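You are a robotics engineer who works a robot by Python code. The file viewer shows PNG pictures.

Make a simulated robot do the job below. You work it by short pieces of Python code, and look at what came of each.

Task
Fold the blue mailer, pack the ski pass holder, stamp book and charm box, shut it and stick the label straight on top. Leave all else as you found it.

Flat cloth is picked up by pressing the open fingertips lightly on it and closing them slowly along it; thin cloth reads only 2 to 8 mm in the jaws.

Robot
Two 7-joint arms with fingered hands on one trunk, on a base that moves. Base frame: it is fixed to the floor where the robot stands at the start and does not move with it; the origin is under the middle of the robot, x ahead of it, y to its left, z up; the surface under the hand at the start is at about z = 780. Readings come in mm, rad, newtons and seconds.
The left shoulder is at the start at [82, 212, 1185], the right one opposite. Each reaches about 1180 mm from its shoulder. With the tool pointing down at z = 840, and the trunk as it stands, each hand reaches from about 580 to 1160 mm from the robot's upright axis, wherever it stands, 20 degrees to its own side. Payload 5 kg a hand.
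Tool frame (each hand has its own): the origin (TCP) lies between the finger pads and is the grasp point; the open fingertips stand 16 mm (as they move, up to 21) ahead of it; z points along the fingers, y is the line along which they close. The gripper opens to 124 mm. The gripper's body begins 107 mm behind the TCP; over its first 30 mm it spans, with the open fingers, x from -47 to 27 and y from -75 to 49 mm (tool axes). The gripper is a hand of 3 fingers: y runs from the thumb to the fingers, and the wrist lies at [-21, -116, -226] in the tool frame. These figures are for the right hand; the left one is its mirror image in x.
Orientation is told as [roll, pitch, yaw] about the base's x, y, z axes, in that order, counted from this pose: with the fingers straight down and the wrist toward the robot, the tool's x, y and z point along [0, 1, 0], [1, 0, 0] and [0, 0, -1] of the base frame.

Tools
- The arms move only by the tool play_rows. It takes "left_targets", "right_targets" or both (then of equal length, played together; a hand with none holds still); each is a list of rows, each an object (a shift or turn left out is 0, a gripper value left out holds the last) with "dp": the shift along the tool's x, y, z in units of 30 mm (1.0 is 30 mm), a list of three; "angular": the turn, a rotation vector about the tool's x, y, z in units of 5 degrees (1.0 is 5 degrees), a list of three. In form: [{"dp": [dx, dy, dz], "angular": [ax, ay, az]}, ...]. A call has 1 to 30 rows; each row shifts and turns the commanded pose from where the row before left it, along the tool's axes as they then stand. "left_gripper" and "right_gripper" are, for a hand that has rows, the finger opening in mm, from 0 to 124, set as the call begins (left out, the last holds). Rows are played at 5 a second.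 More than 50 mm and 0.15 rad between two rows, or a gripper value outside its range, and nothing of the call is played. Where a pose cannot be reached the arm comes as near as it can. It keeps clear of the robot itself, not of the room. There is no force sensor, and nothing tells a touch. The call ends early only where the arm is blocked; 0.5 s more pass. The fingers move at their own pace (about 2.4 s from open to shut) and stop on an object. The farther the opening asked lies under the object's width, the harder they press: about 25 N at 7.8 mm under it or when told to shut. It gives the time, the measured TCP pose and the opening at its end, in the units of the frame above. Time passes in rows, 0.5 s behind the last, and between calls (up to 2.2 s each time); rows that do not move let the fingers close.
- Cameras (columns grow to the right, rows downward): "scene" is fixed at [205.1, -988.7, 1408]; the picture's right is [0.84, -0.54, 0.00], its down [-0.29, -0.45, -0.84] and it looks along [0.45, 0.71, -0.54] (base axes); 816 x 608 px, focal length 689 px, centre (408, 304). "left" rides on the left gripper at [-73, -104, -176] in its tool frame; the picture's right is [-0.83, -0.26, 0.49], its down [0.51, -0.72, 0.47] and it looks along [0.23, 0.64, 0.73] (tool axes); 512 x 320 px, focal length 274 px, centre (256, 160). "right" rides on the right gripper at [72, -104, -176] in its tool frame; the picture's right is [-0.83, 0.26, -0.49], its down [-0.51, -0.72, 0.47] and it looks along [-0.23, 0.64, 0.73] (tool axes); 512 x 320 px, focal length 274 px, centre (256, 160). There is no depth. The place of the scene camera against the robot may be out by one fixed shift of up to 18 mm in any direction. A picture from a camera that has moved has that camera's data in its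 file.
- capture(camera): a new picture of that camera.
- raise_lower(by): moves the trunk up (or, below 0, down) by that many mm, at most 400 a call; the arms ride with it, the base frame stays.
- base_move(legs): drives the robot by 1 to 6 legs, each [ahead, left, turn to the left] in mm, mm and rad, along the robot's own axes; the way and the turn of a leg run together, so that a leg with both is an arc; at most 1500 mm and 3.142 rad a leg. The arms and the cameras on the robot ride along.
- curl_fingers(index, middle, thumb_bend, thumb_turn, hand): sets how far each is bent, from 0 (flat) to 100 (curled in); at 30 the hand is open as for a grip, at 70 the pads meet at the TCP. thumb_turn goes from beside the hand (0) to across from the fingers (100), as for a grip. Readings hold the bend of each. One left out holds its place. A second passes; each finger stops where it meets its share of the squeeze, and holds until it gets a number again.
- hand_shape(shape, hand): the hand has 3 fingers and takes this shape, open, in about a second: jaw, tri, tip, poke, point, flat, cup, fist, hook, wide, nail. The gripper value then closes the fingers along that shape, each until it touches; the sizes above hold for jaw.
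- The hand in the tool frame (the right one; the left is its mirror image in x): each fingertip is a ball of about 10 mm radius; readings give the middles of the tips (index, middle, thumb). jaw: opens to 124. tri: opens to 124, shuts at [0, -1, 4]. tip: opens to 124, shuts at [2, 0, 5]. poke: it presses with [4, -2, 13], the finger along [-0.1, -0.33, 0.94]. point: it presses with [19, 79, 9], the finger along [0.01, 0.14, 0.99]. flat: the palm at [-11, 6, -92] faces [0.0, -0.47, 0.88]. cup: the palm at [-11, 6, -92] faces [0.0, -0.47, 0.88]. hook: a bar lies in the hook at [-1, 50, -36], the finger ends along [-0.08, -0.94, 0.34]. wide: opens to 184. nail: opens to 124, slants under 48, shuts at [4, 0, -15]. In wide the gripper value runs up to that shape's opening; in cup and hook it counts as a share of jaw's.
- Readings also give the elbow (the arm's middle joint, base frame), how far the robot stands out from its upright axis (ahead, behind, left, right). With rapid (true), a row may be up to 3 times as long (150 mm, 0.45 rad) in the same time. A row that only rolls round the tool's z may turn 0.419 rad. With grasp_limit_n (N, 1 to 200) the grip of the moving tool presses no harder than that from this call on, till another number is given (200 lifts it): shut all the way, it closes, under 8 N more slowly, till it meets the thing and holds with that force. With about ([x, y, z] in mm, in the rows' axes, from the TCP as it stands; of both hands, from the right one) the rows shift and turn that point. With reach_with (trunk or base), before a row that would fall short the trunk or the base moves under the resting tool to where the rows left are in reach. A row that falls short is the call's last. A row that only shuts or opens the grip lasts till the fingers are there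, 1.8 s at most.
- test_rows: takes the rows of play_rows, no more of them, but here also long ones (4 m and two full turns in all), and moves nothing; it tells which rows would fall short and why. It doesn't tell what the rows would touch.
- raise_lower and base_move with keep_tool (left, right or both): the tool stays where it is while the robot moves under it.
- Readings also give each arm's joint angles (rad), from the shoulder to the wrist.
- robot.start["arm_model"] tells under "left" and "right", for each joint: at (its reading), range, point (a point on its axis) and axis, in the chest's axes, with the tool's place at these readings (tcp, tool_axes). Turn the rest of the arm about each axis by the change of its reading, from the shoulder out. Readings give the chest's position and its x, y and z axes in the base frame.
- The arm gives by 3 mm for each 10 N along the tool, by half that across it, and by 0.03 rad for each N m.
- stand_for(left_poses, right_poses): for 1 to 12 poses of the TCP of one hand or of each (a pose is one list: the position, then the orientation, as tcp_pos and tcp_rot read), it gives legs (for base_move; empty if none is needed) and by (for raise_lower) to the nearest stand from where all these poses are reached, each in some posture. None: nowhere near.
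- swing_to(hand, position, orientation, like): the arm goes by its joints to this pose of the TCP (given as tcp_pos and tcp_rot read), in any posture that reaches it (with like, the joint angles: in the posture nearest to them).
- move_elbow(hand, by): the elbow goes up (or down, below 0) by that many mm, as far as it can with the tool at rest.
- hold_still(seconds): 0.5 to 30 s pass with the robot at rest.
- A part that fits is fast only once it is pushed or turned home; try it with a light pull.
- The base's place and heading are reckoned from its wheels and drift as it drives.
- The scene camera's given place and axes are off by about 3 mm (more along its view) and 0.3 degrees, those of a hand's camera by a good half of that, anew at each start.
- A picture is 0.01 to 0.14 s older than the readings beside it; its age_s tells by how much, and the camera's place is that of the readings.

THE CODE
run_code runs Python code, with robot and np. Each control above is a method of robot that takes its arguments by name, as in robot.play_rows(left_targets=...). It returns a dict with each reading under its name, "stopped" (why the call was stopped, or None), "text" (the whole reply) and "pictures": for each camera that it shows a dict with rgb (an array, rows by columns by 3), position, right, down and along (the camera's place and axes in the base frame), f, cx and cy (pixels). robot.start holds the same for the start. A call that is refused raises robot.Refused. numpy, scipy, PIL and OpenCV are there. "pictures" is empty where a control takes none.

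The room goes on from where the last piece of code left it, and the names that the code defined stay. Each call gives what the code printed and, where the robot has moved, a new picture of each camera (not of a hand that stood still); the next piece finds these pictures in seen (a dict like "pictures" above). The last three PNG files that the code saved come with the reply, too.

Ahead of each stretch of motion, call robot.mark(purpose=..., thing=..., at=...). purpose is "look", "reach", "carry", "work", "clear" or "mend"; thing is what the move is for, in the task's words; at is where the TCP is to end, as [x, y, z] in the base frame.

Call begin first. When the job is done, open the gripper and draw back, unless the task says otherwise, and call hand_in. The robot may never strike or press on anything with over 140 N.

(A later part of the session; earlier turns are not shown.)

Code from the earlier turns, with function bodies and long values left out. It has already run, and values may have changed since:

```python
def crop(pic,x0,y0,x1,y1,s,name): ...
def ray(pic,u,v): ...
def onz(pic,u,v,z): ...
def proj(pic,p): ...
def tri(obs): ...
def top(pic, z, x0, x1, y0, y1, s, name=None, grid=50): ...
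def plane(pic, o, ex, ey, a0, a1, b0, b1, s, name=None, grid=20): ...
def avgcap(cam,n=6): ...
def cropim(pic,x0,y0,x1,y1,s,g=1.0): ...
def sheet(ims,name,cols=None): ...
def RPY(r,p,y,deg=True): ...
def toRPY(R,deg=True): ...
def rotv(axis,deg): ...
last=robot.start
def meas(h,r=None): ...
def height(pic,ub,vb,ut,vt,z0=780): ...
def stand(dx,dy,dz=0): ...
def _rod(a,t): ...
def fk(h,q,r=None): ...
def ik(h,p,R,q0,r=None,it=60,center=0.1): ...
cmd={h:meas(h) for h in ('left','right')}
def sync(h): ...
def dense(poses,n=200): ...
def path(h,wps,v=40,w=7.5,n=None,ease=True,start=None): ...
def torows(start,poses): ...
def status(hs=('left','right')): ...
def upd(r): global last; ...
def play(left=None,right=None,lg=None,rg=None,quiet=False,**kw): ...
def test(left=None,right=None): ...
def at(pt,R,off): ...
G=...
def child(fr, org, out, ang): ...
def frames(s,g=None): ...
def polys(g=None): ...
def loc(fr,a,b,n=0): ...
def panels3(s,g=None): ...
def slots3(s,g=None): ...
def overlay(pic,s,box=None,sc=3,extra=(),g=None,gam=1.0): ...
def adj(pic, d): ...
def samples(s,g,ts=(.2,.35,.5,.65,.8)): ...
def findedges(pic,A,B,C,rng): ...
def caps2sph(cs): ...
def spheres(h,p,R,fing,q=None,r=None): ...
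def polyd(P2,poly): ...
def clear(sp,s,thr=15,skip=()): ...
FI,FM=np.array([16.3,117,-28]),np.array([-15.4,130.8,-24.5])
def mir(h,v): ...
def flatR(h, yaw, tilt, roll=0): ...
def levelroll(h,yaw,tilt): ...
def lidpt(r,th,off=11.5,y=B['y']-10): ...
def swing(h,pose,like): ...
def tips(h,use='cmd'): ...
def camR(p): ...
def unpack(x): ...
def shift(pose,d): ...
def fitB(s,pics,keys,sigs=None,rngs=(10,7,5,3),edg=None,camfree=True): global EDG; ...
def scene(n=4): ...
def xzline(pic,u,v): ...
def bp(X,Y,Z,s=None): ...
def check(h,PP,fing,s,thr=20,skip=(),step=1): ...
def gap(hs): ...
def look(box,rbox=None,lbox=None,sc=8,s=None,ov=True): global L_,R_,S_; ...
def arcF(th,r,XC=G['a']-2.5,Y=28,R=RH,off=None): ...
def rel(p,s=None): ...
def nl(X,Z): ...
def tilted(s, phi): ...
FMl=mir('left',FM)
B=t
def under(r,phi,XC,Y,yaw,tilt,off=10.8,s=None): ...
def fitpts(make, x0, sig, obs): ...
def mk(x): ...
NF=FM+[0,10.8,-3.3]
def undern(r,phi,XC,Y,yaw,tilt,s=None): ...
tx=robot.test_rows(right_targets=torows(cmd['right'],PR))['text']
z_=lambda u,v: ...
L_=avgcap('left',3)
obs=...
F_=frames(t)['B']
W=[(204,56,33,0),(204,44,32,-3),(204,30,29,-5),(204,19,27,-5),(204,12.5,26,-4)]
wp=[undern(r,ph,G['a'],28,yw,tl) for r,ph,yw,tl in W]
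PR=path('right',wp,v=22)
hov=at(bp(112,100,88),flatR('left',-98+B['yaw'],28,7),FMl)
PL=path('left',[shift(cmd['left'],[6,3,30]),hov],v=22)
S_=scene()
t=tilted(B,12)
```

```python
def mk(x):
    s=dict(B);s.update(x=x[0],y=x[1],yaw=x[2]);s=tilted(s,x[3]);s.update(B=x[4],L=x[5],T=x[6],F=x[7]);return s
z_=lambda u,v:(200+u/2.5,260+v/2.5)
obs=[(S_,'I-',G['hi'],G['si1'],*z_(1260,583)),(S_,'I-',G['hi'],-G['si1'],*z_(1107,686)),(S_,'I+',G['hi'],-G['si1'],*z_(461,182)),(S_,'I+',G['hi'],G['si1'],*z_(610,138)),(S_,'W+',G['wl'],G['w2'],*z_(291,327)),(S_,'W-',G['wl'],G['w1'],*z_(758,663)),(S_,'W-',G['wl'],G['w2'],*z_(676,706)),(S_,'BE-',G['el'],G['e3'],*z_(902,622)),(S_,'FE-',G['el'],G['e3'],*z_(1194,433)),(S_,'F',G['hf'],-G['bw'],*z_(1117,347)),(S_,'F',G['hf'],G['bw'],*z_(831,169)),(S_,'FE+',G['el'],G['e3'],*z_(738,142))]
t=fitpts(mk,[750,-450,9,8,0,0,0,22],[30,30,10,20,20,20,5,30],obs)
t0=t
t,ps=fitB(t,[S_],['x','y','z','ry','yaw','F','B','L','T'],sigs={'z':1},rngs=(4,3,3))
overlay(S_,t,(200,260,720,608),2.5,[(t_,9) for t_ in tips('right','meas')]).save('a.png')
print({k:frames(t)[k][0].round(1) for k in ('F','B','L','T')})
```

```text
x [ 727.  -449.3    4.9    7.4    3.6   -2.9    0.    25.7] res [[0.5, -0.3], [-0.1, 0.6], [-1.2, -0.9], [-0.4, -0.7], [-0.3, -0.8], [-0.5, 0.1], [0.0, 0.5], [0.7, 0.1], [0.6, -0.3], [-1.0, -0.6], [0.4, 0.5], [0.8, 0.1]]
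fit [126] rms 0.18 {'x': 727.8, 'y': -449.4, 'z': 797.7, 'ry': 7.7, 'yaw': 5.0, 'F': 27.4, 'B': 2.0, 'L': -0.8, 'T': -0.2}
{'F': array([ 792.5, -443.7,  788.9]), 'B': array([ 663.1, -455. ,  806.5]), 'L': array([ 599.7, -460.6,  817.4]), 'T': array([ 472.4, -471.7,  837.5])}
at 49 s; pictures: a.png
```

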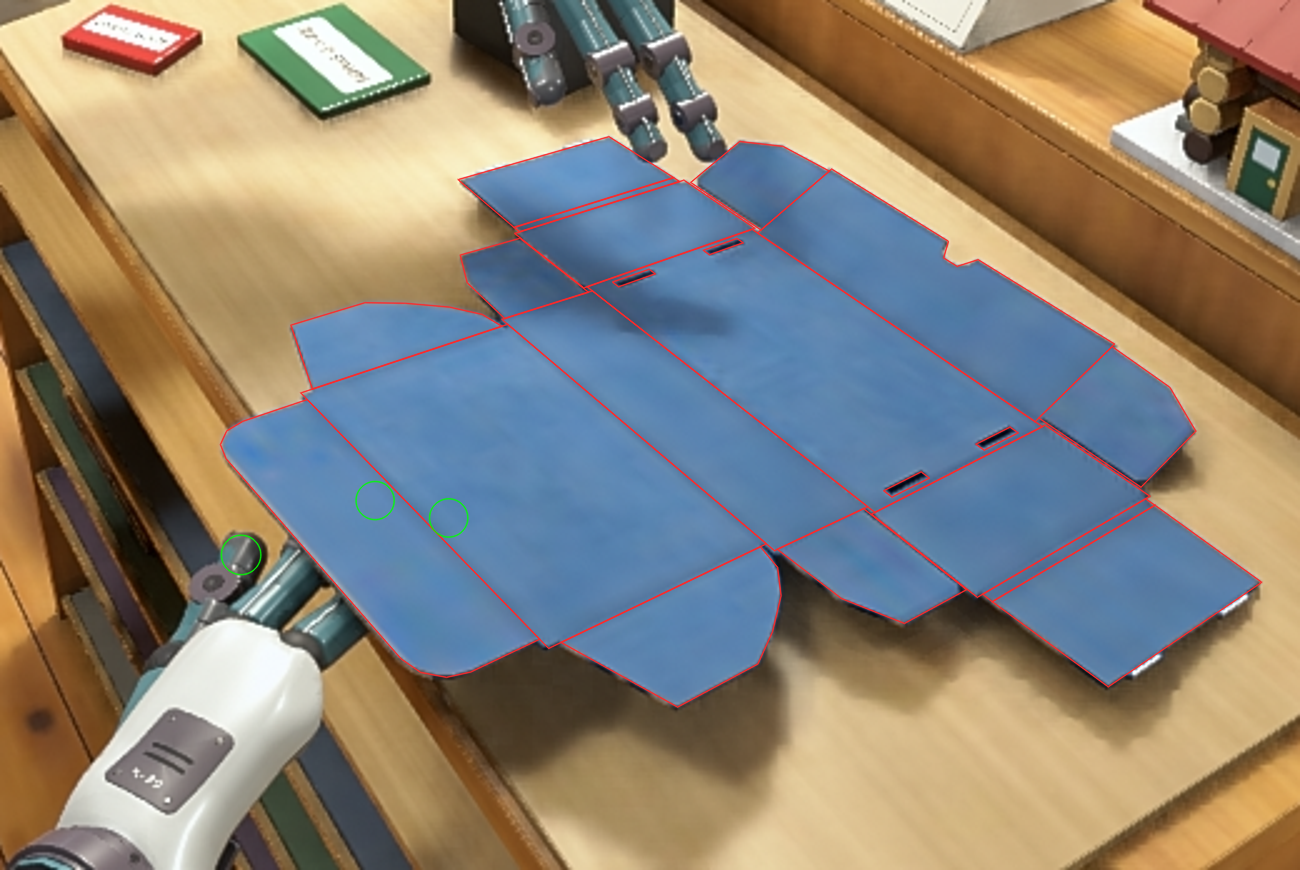

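```python
B.update(x=792.5-G['a']*np.cos(np.radians(5)),y=-443.7-G['a']*np.sin(np.radians(5)),yaw=5.0,F=27)
hL=at(bp(56,82,9.5-9),flatR('left',-89+B['yaw'],28,7),FMl)
PL=path('left',[shift(hL,[-3,2,30])],v=25)+path('left',[hL],v=8,start=shift(hL,[-3,2,30]),ease=False)
XB=-G['a'];print(rel(cmd['right'][0]+cmd['right'][1]@NF))
W=[(165,18,26,-3),(150,32,27,0),(120,48,28,5),(88,64,28,11),(72,80,27,17),(70,95,26,22),(70,110,25,25),(70,122,25,27),(70,132,25,28)]
wp=[undern(r,ph,XB,0,yw,tl) for r,ph,yw,tl in W]
q=np.array(last['right_joint angles']);ql=ik('left',*hL,np.array(last['left_joint angles']),center=0)[0]
for (r,ph,yw,tl),p in zip(W,wp):
    q,e=ik('right',*p,q,center=0);print(ph,q.round(2).tolist(),round(e,1),clear(spheres('right',*p,'flat',q),{**B,'B':ph},8),'| L',clear(spheres('left',*hL,'flat',ql),{**B,'B':ph},12,skip=('mat','table','base','O+')))
PR=[cmd['right']]*len(PL)+path('right',wp,v=16);test(left=PL,right=PR);print(len(PR))
```

```text
[-226.4    8.4   42.7]
18 [0.29, 0.67, -0.36, 2.36, 0.13, -0.66, 0.41] 0.0 {('middle', 'L'): 0.1, ('middle', 'T'): 7.6} | L {('middle', 'F'): -0.4, ('middle', 'FE+'): 5.4}
32 [0.44, 0.72, -0.38, 2.37, 0.25, -0.8, 0.41] 0.0 {('middle', 'L'): 0.6} | L {('middle', 'F'): -0.4, ('middle', 'FE+'): 5.4}
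48 [0.64, 0.74, -0.44, 2.32, 0.4, -0.95, 0.39] 0.0 {('middle', 'L'): 0.7} | L {('middle', 'F'): -0.4, ('middle', 'FE+'): 5.4}
64 [0.79, 0.72, -0.5, 2.24, 0.51, -1.08, 0.37] 0.0 {('middle', 'L'): 0.4} | L {('middle', 'F'): -0.4, ('middle', 'FE+'): 5.4}
80 [0.91, 0.68, -0.54, 2.18, 0.56, -1.22, 0.37] 0.0 {('middle', 'B'): 0.7, ('middle', 'L'): -0.1} | L {('middle', 'F'): -0.4, ('middle', 'FE+'): 5.4}
95 [1.01, 0.65, -0.56, 2.13, 0.61, -1.35, 0.38] 0.0 {('middle', 'B'): -0.8, ('middle', 'L'): -0.8} | L {('middle', 'F'): -0.4, ('middle', 'FE+'): 5.4}
110 [1.07, 0.61, -0.58, 2.08, 0.63, -1.41, 0.38] 0.0 {('middle', 'B'): -2.0, ('middle', 'L'): -1.9} | L {('middle', 'F'): -0.4, ('middle', 'FE+'): 5.4}
122 [1.1, 0.59, -0.59, 2.03, 0.65, -1.44, 0.36] 0.0 {('middle', 'B'): -3.4, ('middle', 'L'): -2.8} | L {('middle', 'F'): -0.4, ('middle', 'FE+'): 5.4}
132 [1.12, 0.58, -0.6, 1.99, 0.65, -1.44, 0.35] 0.0 {('middle', 'B'): -4.8, ('middle', 'L'): -3.6} | L {('middle', 'F'): -0.4, ('middle', 'FE+'): 5.4, ('thumb', 'BE+'): 11.5}
left 8 every row is in reach
left fingertips at the last pose, as now bent (base frame): [[744.0, -352.0, 792.0], [776.0, -361.0, 789.0], [704.0, -304.0, 816.0]]
right 23 every row is in reach
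right fingertips at the last pose, as now bent (base frame): [[673.0, -431.0, 844.0], [694.0, -457.0, 833.0], [613.0, -422.0, 872.0]]
23
at 49 s; pictures: scene
```

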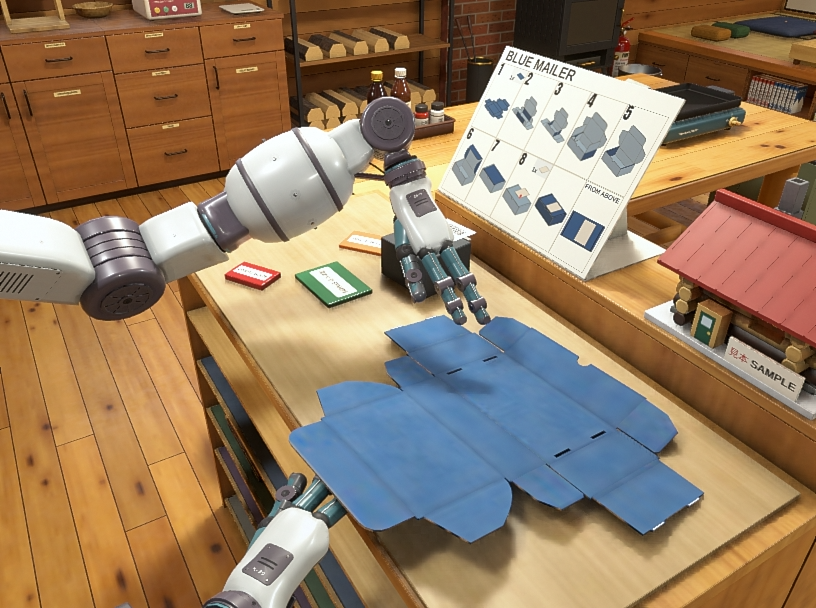

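```python
wp[-1]=undern(70,130,XB,0,25,28)
robot.mark(purpose='reach',thing='blue mailer base',at=hL[0].tolist())
play(left=PL,quiet=True)
PR=path('right',wp,v=16)
robot.mark(purpose='work',thing='blue mailer back wall',at=PR[-1][0].tolist())
play(right=PR);status(['left'])
S_=scene();t={**B,'B':133};overlay(S_,t,(380,200,760,580),3.3,[(t_,9) for t_ in tips('right','meas')]).save('a.png')
```

```text
right tcp [ 567.6 -499.4  814.3] rpy [ 0.2  0.1 25. ] | off cmd [-3.1 -2.2 -1.8] [ 0.1  0.1 -0. ] | open 0.3 flat [0.0, 0.0, 70.0, 0.0]
   tips [[16.2, 119.1, -30.7], [-16.3, 129.5, -23.4], [51.1, 68.6, -57.7]] -> [[668.8, -434.5, 844.9], [691.9, -459.5, 837.5], [608.3, -424.2, 872.1]] q [1.108, 0.579, -0.592, 2.0, 0.651, -1.45, 0.347] elbow [180.7, -842.1, 853.2]
left tcp [ 759.4 -234.5  776.2] rpy [  5.6  -3.5 -85.4] | off cmd [ 2.5 -1.8 12. ] [-3.7  0.4  1.9] | open 0.0 flat [0.0, 0.0, 32.0, 1.0]
   tips [[-13.4, 120.8, -34.2], [13.2, 131.0, -23.8], [-51.0, 68.7, -57.3]] -> [[752.4, -354.0, 816.2], [780.6, -362.4, 809.1], [708.6, -304.2, 832.4]] q [1.424, 0.278, -0.358, 1.018, 1.127, -1.541, -1.295] elbow [312.7, -54.6, 919.4]
at 54 s; pictures: scene, right, left, a.png
```

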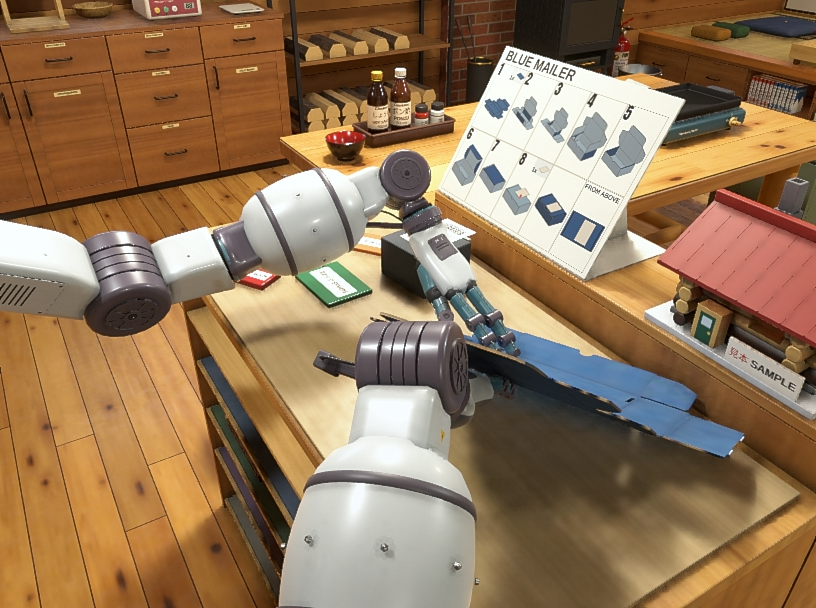

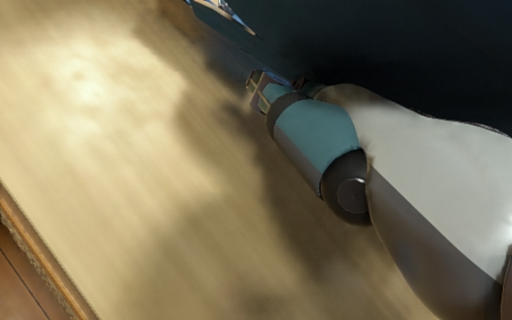

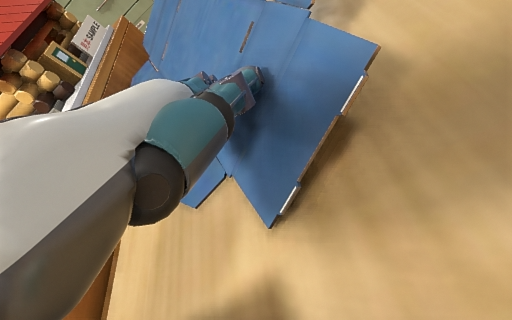

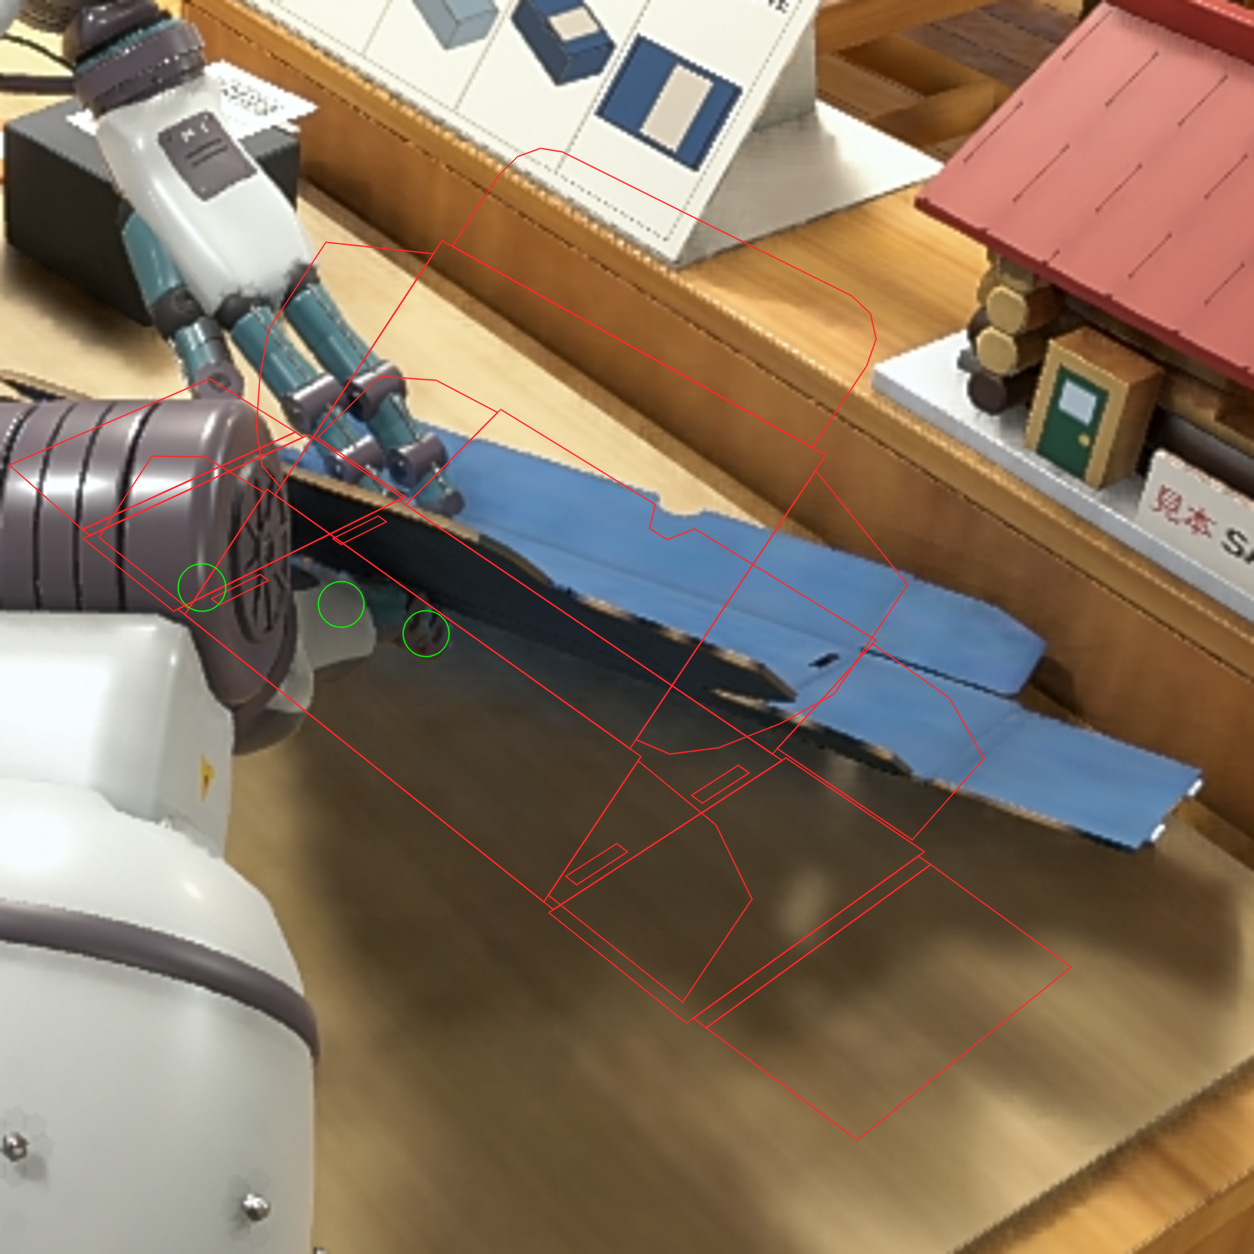

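```python
L_=avgcap('left',3);R_=avgcap('right',3)
sheet([cropim(S_,360,290,600,440,5.5,.6)],'a.png');sheet([cropim(L_,100,0,400,250,4,.8)],'b.png');sheet([cropim(R_,150,0,400,160,5,.5)],'c.png')
```

```text
at 54 s; pictures: a.png, b.png, c.png
```

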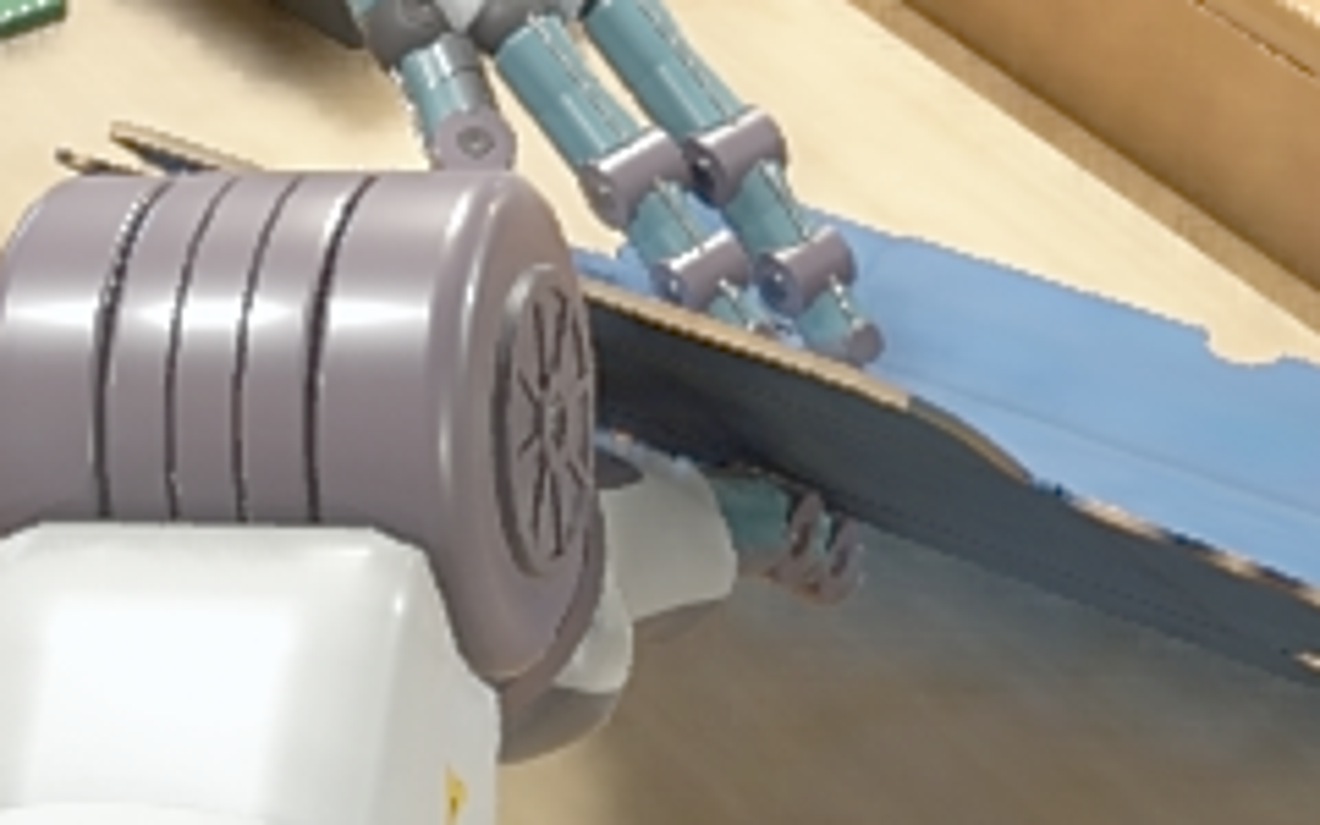

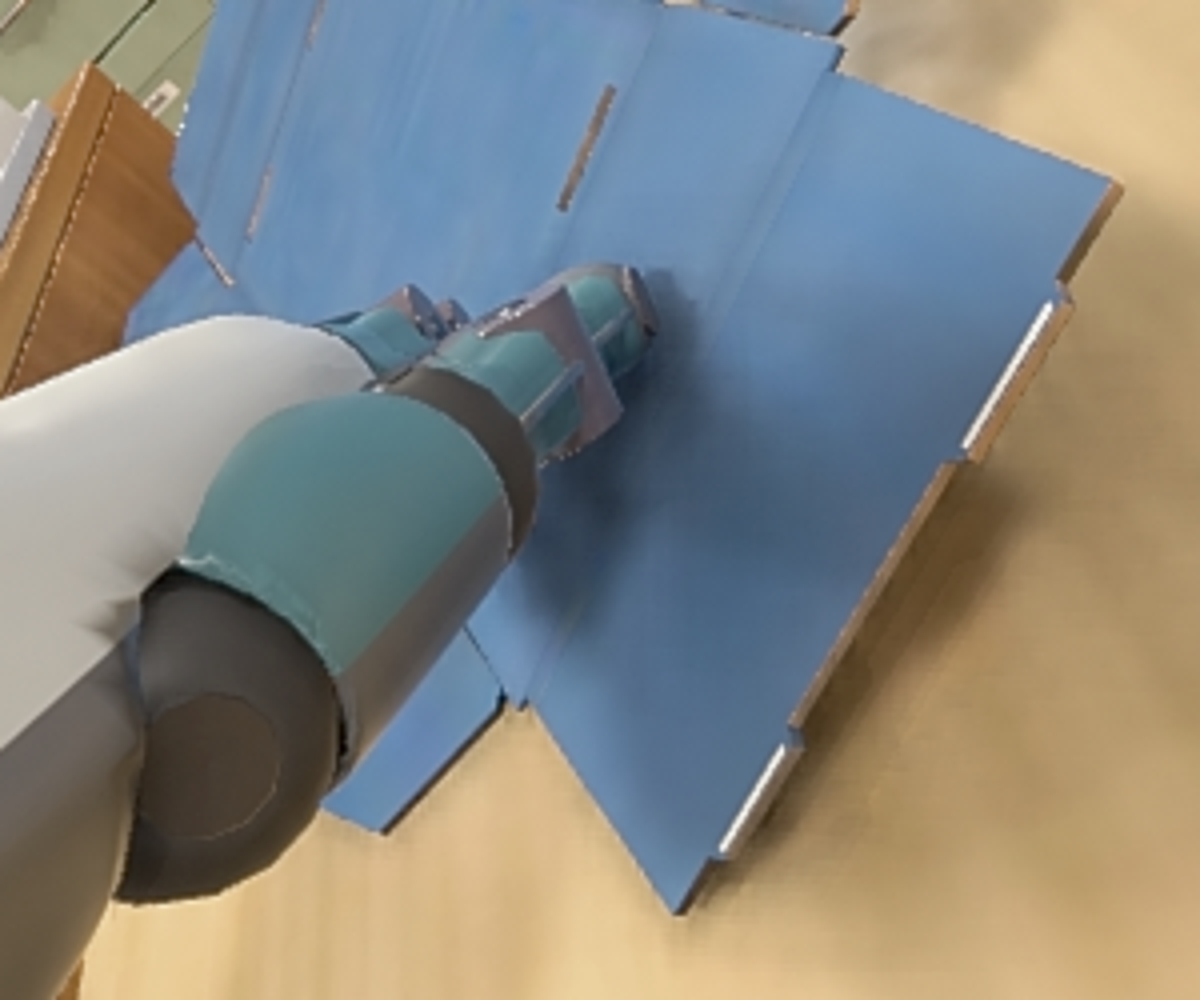

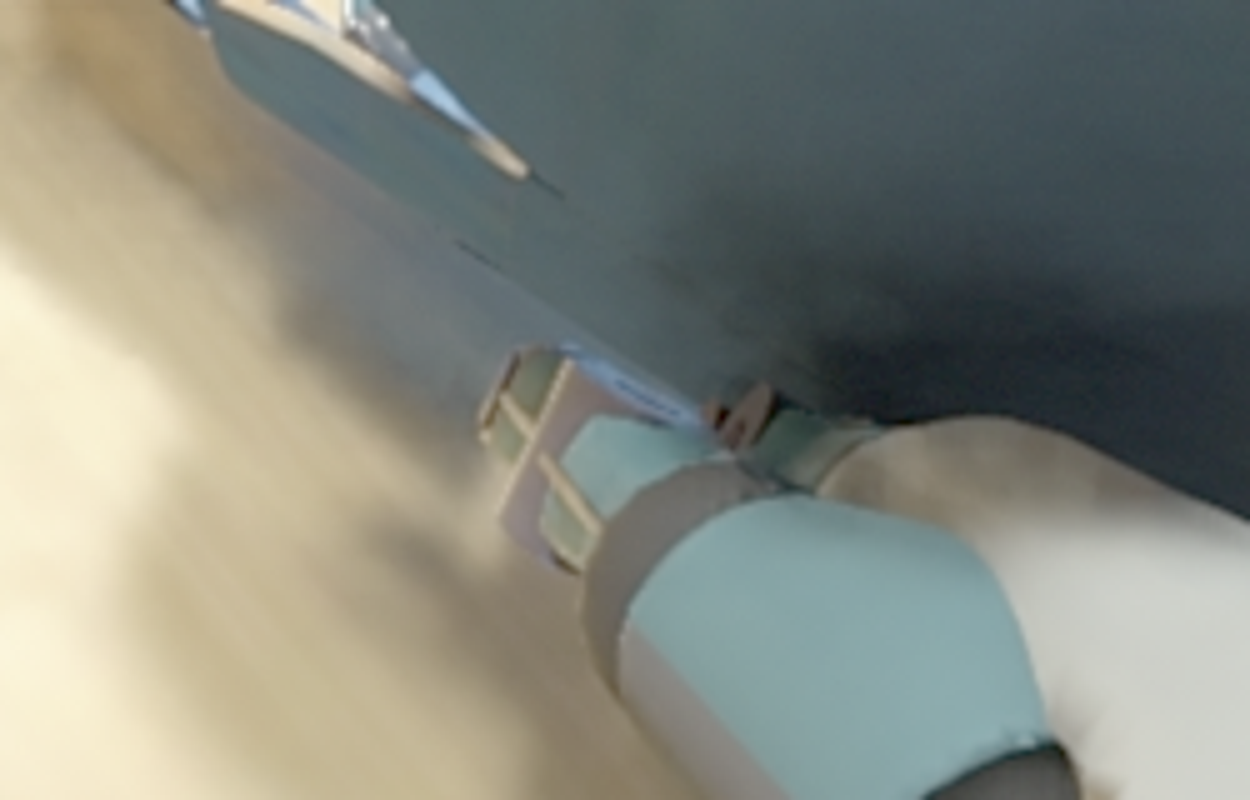

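```python
keys=['x','y','z','rx','ry','yaw','F','B','L','T','O+','O-']
def mk(x): return {**B,**dict(zip(keys,x))}
z_=lambda u,v:(380+u/3.3,200+v/3.3);l_=lambda u,v:(100+u/4,v/4);y_=lambda u,v:(360+u/5.5,290+v/5.5)
obs=[(S_,'I-',G['hi'],G['si1'],*z_(1202,768)),(S_,'I-',G['hi'],-G['si1'],*z_(1138,848)),(S_,'FE-',G['el'],G['e3'],*z_(1046,646)),(S_,'F',G['hf'],11,*z_(659,494)),(S_,'F',G['hf'],G['bw'],*y_(912,238)),(S_,'W-',G['wl'],G['w1'],*z_(796,697)),(S_,'W-',G['wl'],G['w2'],*z_(760,660)),(S_,'W+',G['wl'],G['w2'],*y_(57,152)),
(L_,'I+',G['hi'],G['si1'],*l_(675,912)),(L_,'I+',G['hi'],-G['si1'],*l_(1115,180)),(L_,'O+',G['ho'],-G['so'],*l_(838,42)),(L_,'O+',G['ho'],G['so'],*l_(522,706)),(L_,'FE+',G['el'],G['e3'],*l_(382,830)),(L_,'base',-G['s1'],G['sy'],*l_(610,88)),(L_,'base',-G['s0'],G['sy'],*l_(562,208))]
t=fitpts(mk,[770,-430,830,-5,22,15,27,10,0,0,0,0],[50,50,50,20,20,20,20,30,30,10,10,10],obs)
overlay(S_,t,(330,250,760,500),3,[(t_,9) for h in('left','right') for t_ in tips(h,'meas')]).save('a.png');overlay(L_,t,(100,0,400,250),4).save('b.png')
print(rel(tips('left','meas'),t),rel(tips('right','meas'),t))
for k,v in panels3(t).items():print(k,v[:,2].min().round(1),end='; ')
print(clear(spheres('right',*meas('right'),'flat',np.array(last['right_joint angles'])),t,12),clear(spheres('left',*meas('left'),'flat',np.array(last['left_joint angles'])),t,12))
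```

```text
x [ 766.8 -455.7  824.8   -4.8   23.    18.4   22.3   18.4    4.9   -0.     4.1    0.2] res [[1.4, 1.1], [0.3, -0.4], [1.7, -0.5], [1.4, -0.0], [0.3, -1.2], [-0.3, -0.1], [0.6, 1.1], [-0.4, -1.9], [0.1, 0.6], [-0.0, -0.1], [0.2, 0.1], [-0.4, 0.6], [2.1, 1.5], [1.0, -1.8], [0.2, -0.3]]
[[ 20.3 100.7   7.8]
 [ 45.3  83.6   9.3]
 [ -9.8 161.2  17.6]] [[ -87.3   52.2  -10.9]
 [ -71.5   21.4  -14.8]
 [-147.7   80.6   -4.7]]
base 790.7; F 790.2; B 842.4; L 885.4; T 979.3; FE+ 785.6; BE+ 839.5; W+ 888.3; O+ 789.1; R+ 790.5; I+ 790.5; FE- 806.3; BE- 860.5; W- 903.6; O- 806.6; R- 813.3; I- 813.7; {('middle', 'base'): 2.8, ('index', 'B'): 9.0, ('middle', 'B'): 2.7, ('wrist', 'T'): 6.1} {('index', 'base'): -8.5, ('middle', 'base'): 0.9, ('middle', 'F'): 11.6, ('index', 'O+'): -5.9, ('thumb', 'O+'): 4.6, ('thumb', 'R+'): 8.6, ('thumb', 'I+'): 11.0, ('index', 'mat'): 11.8}
at 54 s; pictures: a.png, b.png
```

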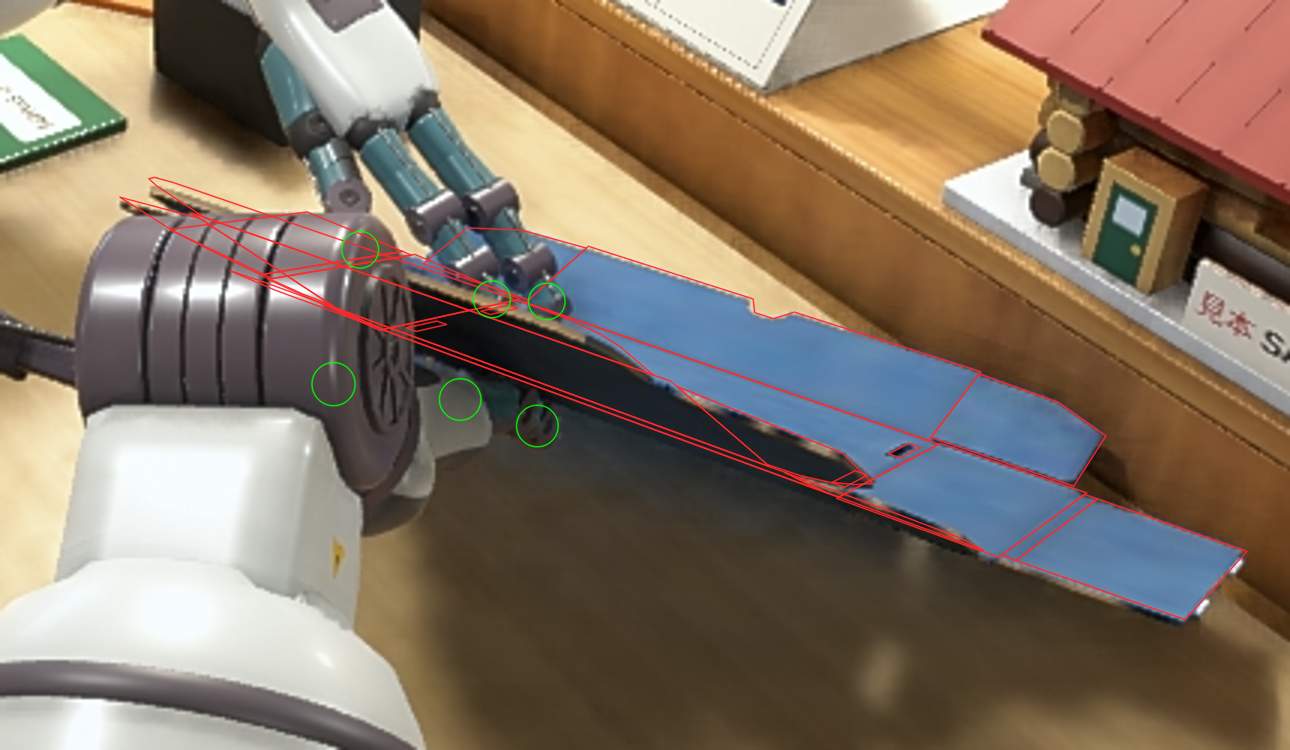

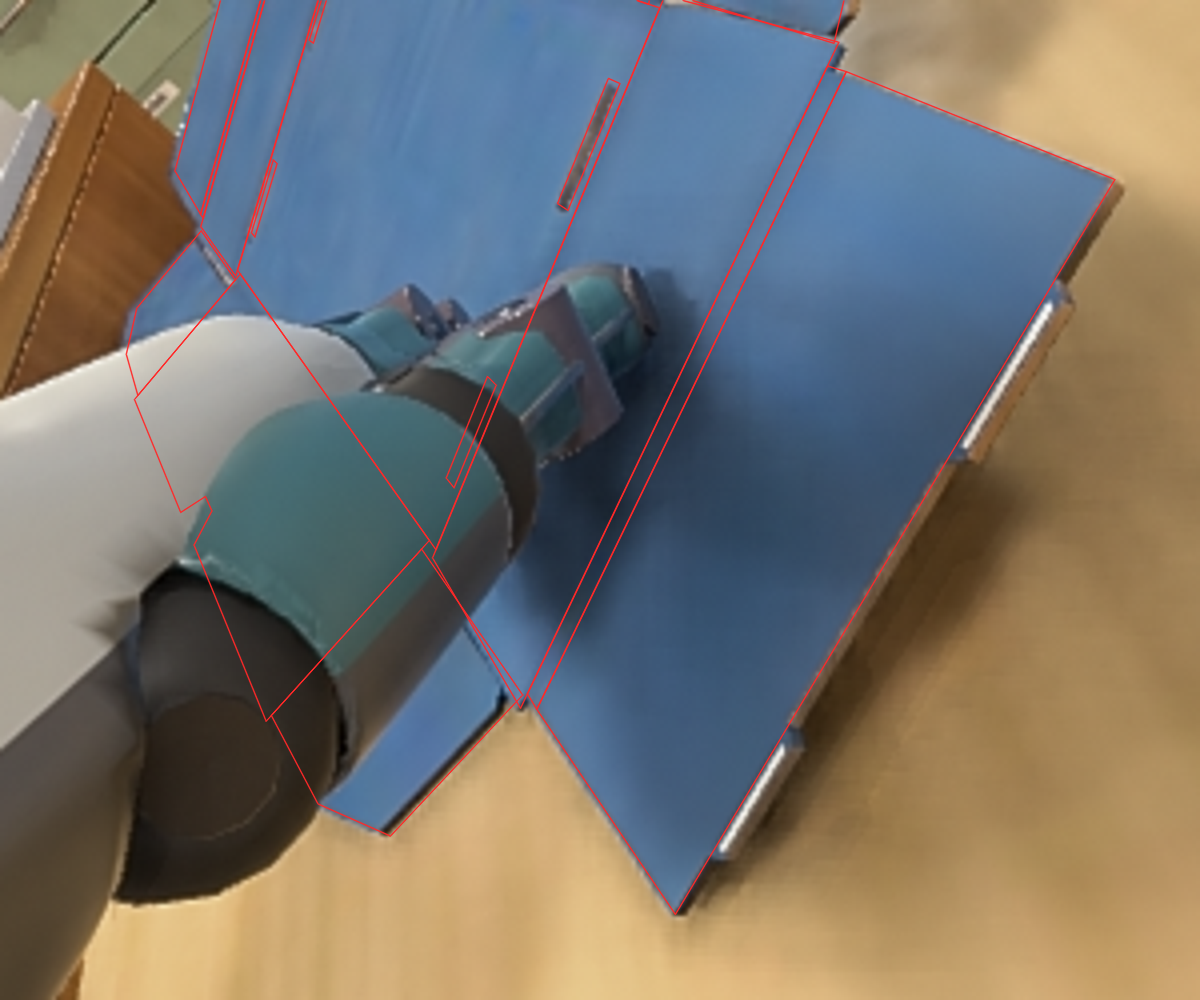

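```python
Ft=frames(t)['F'];print(Ft[0])
B.update(yaw=17.0,F=24);B.update(x=Ft[0][0]-G['a']*np.cos(np.radians(17)),y=Ft[0][1]-G['a']*np.sin(np.radians(17)));print(B['x'],B['y'],rel(cmd['right'][0]+cmd['right'][1]@NF))
W=[(85,40,25,26,17),(120,28,35,27,6),(150,21,45,28,-1)]
wp=[undern(r,ph,XB,Y,yw,tl) for r,ph,Y,yw,tl in W]
PR=path('right',wp,v=20,w=5);tx=robot.test_rows(right_targets=torows(cmd['right'],PR))['text'];print(tx)
q=check('right',PR,'flat',None,15)
if 'every row' in tx:
    robot.mark(purpose='mend',thing='blue mailer',at=PR[-1][0].tolist())
    play(right=PR);status(['left'])
    S_=scene();L_=avgcap('left',3)
    t,ps=fitB({**B,'B':19,'L':3},[S_,L_],['x','y','yaw','F','B','L','ry','rx','z'],sigs={'z':3,'ry':3,'rx':2},rngs=(15,10,7,5,3))
    overlay(S_,t,(280,260,780,608),2.6,[(t_,9) for h in('left','right') for t_ in tips(h,'meas')]).save('a.png')
```

```text
[ 824.1 -436.6  799.1]
761.3535647821902 -455.8112645572031 [-52.1  20.6  54.6]
every row is in reach
right fingertips at the last pose, as now bent (base frame): [[518.0, -455.0, 832.0], [544.0, -477.0, 831.0], [451.0, -451.0, 832.0]]
right tcp [ 446.9 -511.7  747.3] rpy [ -0.1 -29.   28. ] | off cmd [ 0.5 -0.4 -1.4] [-0. -0. -0.] | open 0.3 flat [0.0, 0.0, 70.0, 0.0]
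   tips [[16.2, 119.1, -30.7], [-15.1, 130.7, -23.6], [51.1, 68.6, -57.7]] -> [[518.1, -455.4, 831.9], [544.8, -476.7, 831.3], [451.2, -451.5, 831.0]] q [0.452, 0.73, -0.405, 2.283, 0.267, -0.695, 0.387] elbow [-64.7, -908.3, 819.2]
left tcp [ 755.1 -233.4  769.8] rpy [  6.2  -2.1 -87.8] | off cmd [-1.8 -0.7  5.6] [-2.2 -0.2 -0.6] | open 119.0 flat [4.0, 0.0, 70.0, 0.0]
   tips [[-20.5, 114.3, -26.3], [15.5, 130.5, -24.0], [-51.0, 68.7, -57.3]] -> [[736.2, -347.6, 797.8], [772.8, -362.3, 800.0], [700.7, -302.3, 823.7]] q [1.424, 0.281, -0.374, 1.019, 1.122, -1.553, -1.332] elbow [317.6, -58.2, 918.1]
Traceback (most recent call last):
  File "code47", line 12, in <module>
    t,ps=fitB({**B,'B':19,'L':3},[S_,L_],['x','y','yaw','F','B','L','ry','rx','z'],sigs={'z':3,'ry':3,'rx':2},rngs=(15,10,7,5,3))
         ~~~~^^^^^^^^^^^^^^^^^^^^^^^^^^^^^^^^^^^^^^^^^^^^^^^^^^^^^^^^^^^^^^^^^^^^^^^^^^^^^^^^^^^^^^^^^^^^^^^^^^^^^^^^^^^^^^^^^^^^
  File "code22", line 8, in fitB
    x0=np.r_[[s[k] for k in keys],np.zeros(6*len(hand))];sg=np.r_[[sigs.get(k,30) for k in keys],[1.5,1.5,1.5,.2,.2,.2]*len(hand)];x=x0.copy()
              ~^^^
KeyError: 'ry'
at 57 s; pictures: scene, right, left
```

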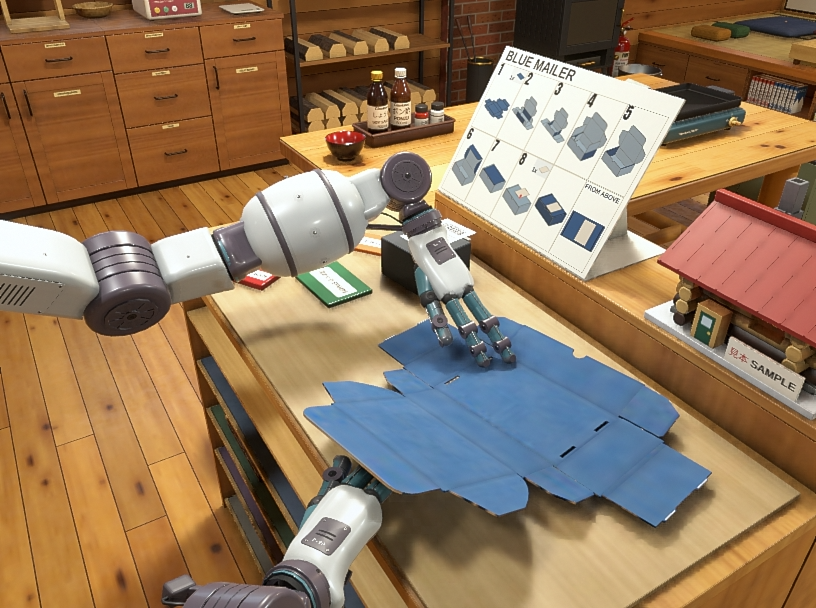

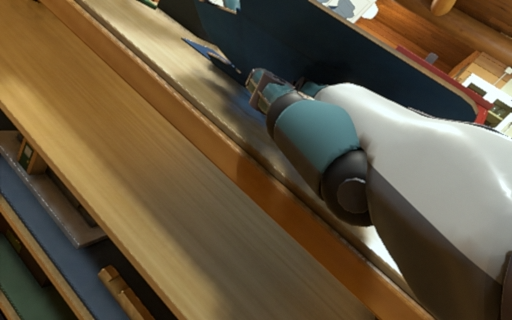

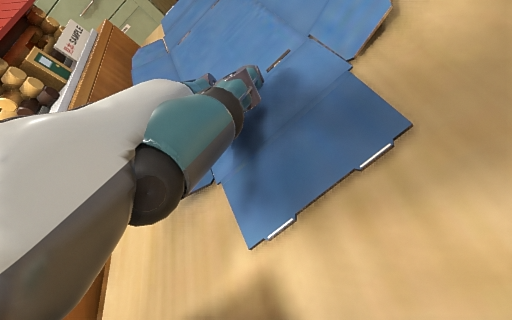

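```python
B.update(rx=0.,ry=0.)
obs=[(S_,'I-',G['hi'],G['si1'],712,473),(S_,'I-',G['hi'],-G['si1'],653,526),(S_,'FE-',G['el'],G['e3'],679,415),(S_,'I+',G['hi'],-G['si1'],378,345),(S_,'W+',G['wl'],G['w2'],322,382),(S_,'W-',G['wl'],G['w2'],497,515),(L_,'I+',G['hi'],G['si1'],250,249),(L_,'I+',G['hi'],-G['si1'],412,124)]
t=fitpts(mk,[740,-455,792,0,3,10,24,15,3,0,0,0],[50,50,5,5,10,20,20,30,30,3,2,2],obs)
t,ps=fitB(t,[S_,L_],['x','y','yaw','F','B','L','T','ry','rx','z'],sigs={'z':3,'ry':3,'rx':2},rngs=(7,5,3))
overlay(S_,t,(280,260,780,608),2.6,[(t_,9) for h in('left','right') for t_ in tips(h,'meas')]).save('a.png')
print(rel(tips('left','meas'),t),rel(meas('right')[0]+meas('right')[1]@NF,t));print({k:frames(t)[k][0].round(1) for k in ('F','B','L','T')})
```

```text
x [ 729.9 -447.9  793.3   -2.8    1.1    8.5   28.9   11.5   16.3   -0.     3.5    1.1] res [[0.2, 0.0], [1.6, 0.3], [0.7, -0.1], [-0.2, -1.3], [0.5, -0.3], [-0.7, 0.2], [0.2, -0.1], [0.4, 0.3]]
fit [114, 43] rms 0.36 {'x': 731.2, 'y': -447.0, 'yaw': 9.3, 'F': 25.1, 'B': 20.2, 'L': 3.2, 'T': 0.7, 'ry': 0.9, 'rx': -2.5, 'z': 791.9}
[[ 20.9  97.   10.6]
 [ 54.6  76.4  12.4]
 [ -7.2 146.2  38.2]] [-182.3    0.9   45.5]
{'F': array([ 795.9, -436.5,  790.8]), 'B': array([ 666.5, -457.6,  793. ]), 'L': array([ 606.9, -466.3,  816.2]), 'T': array([ 490.1, -483.1,  869.4])}
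at 57 s; pictures: a.png
```

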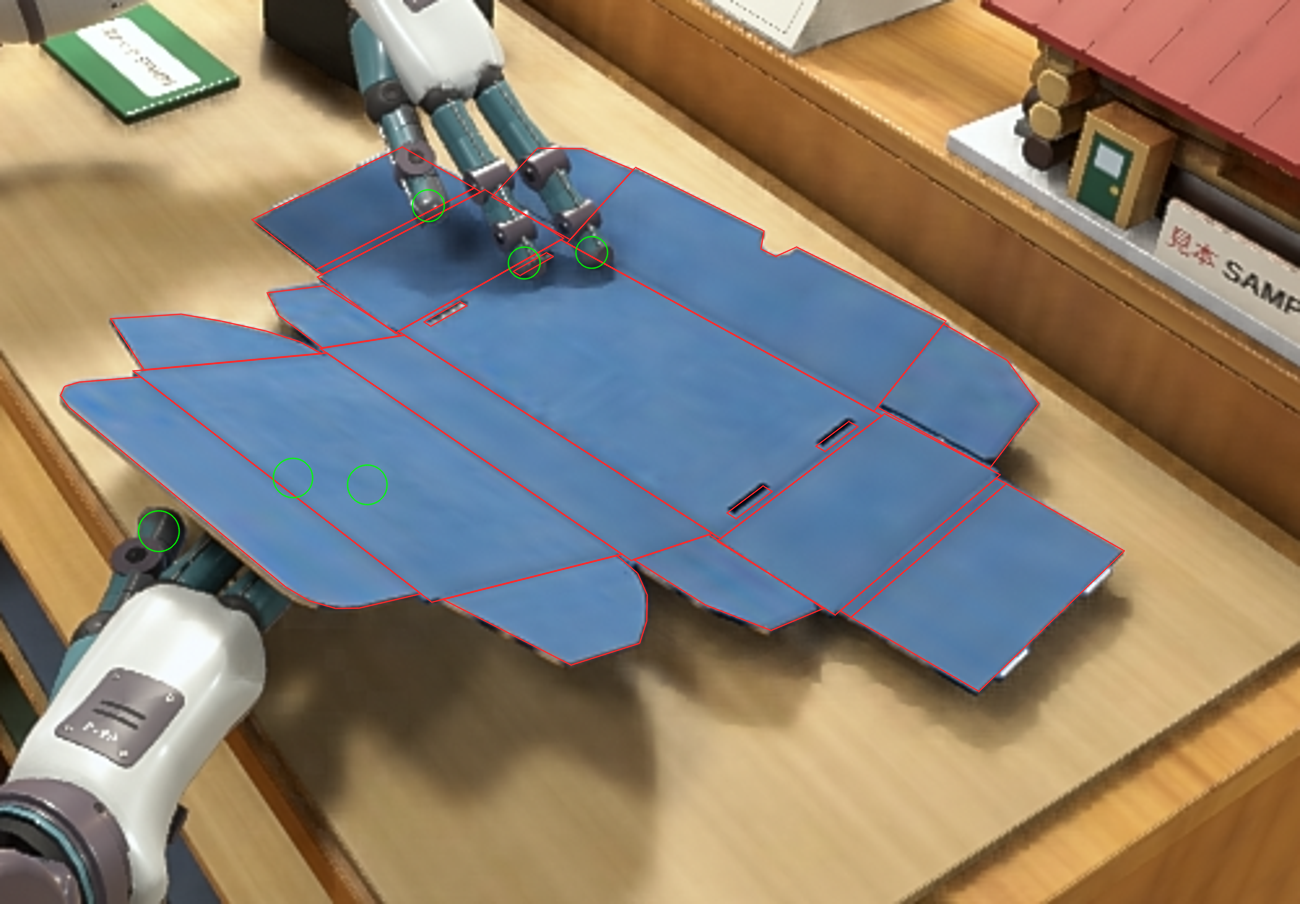

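```python
B.update(x=730.8,y=-447.0,yaw=9.0,F=26)
def flatpose(h,X,Y,Z,yaw,tilt,roll=None,s=None,off=None):
    s=s or B;roll=levelroll(h,0,tilt) if roll is None else roll
    return at(bp(X,Y,Z,s),flatR(h,yaw+s['yaw'],tilt,roll),mir(h,FM if off is None else off))
for X,Y,tilt in ((15,128,38),(10,135,35),(5,140,35)):
    hL=flatpose('left',X,Y,9.5,-90,tilt);ql,e=ik('left',*hL,np.array(last['left_joint angles']),center=0)
    print(X,Y,tilt,rel(hL[0]+np.array([mir('left',FI),FMl,[-51,68.7,-57.3]])@hL[1].T).round().tolist(),ql.round(2).tolist())
    for th in (90,110,125,140,150):print('  ',th,clear(spheres('left',*hL,'flat',ql),{**B,'B':th,'L':10},12,skip=('mat','table','base','O+','R+','I+')))
```

```text
15 128 38 [[-15.0, 146.0, 10.0], [15.0, 128.0, 10.0], [-49.0, 193.0, 40.0]] [1.34, 0.4, -0.44, 1.34, 1.01, -1.62, -1.2]
   90 {}
   110 {}
   125 {}
   140 {('index', 'BE+'): 3.3}
   150 {('index', 'BE+'): -3.2, ('middle', 'W+'): 11.0}
10 135 35 [[-20.0, 152.0, 9.0], [10.0, 135.0, 10.0], [-55.0, 200.0, 39.0]] [1.31, 0.41, -0.4, 1.35, 1.05, -1.62, -1.19]
   90 {}
   110 {}
   125 {}
   140 {('index', 'BE+'): 1.3}
   150 {('index', 'BE+'): -5.2}
5 140 35 [[-25.0, 157.0, 9.0], [5.0, 140.0, 10.0], [-60.0, 205.0, 39.0]] [1.3, 0.42, -0.39, 1.37, 1.05, -1.62, -1.19]
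   90 {}
   110 {}
   125 {('index', 'BE+'): 10.4}
   140 {('index', 'BE+'): 0.4}
   150 {('index', 'BE+'): -6.2}
at 57 s; pictures: none, as the robot has not moved
```

```python
hL=flatpose('left',17,124,9.5-16,-90,38)
up=flatpose('left',25,115,32,-90,35)
PL=path('left',[shift(cmd['left'],[0,2,28]),up],v=20)
PL+=path('left',[flatpose('left',17,124,14,-90,38),hL],v=11,start=up,ease=False)
r0=undern(125,17,XB,62,24,1)
PR=path('right',[r0],n=len(PL))
print(check('right',PR,'flat',None,6))
robot.mark(purpose='mend',thing='blue mailer base',at=hL[0].tolist())
play(left=PL,right=PR)
S_=scene();L_=avgcap('left',3)
t,ps=fitB({**B,'B':15,'L':3},[S_,L_],['x','y','yaw','F','B','L','ry','rx','z'],sigs={'z':3,'ry':3,'rx':2},rngs=(15,10,7,5,3))
overlay(S_,t,(280,260,780,608),2.6,[(t_,9) for h in('left','right') for t_ in tips(h,'meas')]).save('a.png')
print(rel(tips('left','meas'),t),rel(meas('right')[0]+meas('right')[1]@NF,t))
```

```text
[ 0.4  0.5 -0.5  2.3  0.1 -0.9  0.4]
left tcp [ 711.4 -188.3  786.7] rpy [ 11.4   8.2 -87.3] | off cmd [-0.5  0.6  6.3] [-2.4 -0.6  0.1] | open 0.1 flat [0.0, 0.0, 70.0, 0.0]
   tips [[-15.1, 119.8, -32.4], [16.2, 134.1, -26.9], [-51.0, 68.7, -57.3]] -> [[696.0, -311.8, 798.1], [728.4, -324.6, 796.9], [653.6, -265.7, 822.5]] q [1.326, 0.396, -0.417, 1.33, 1.03, -1.597, -1.222] elbow [275.2, -5.1, 894.0]
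right tcp [ 427.4 -446.5  734.3] rpy [  0.2 -27.2  24.2] | off cmd [-0.4  0.4 -1.1] [ 0.3 -0.1  0.3] | open 0.3 flat [0.0, 0.0, 70.0, 0.0]
   tips [[16.2, 119.1, -30.7], [-16.0, 130.9, -23.8], [51.1, 68.6, -57.7]] -> [[504.6, -394.2, 816.1], [530.3, -418.0, 815.3], [438.1, -386.0, 817.2]] q [0.44, 0.534, -0.482, 2.311, 0.059, -0.853, 0.405] elbow [-76.1, -826.9, 764.5]
fit [119, 42] rms 0.25 {'x': 732.0, 'y': -430.1, 'yaw': 0.2, 'F': 18.7, 'B': 13.7, 'L': 4.0, 'ry': -0.2, 'rx': -1.2, 'z': 791.1}
[[-35.6 118.2   9.6]
 [ -3.2 105.4   8. ]
 [-77.6 164.1  35.1]] [-194.8   15.9   33.7]
at 59 s; pictures: scene, right, left, a.png
```

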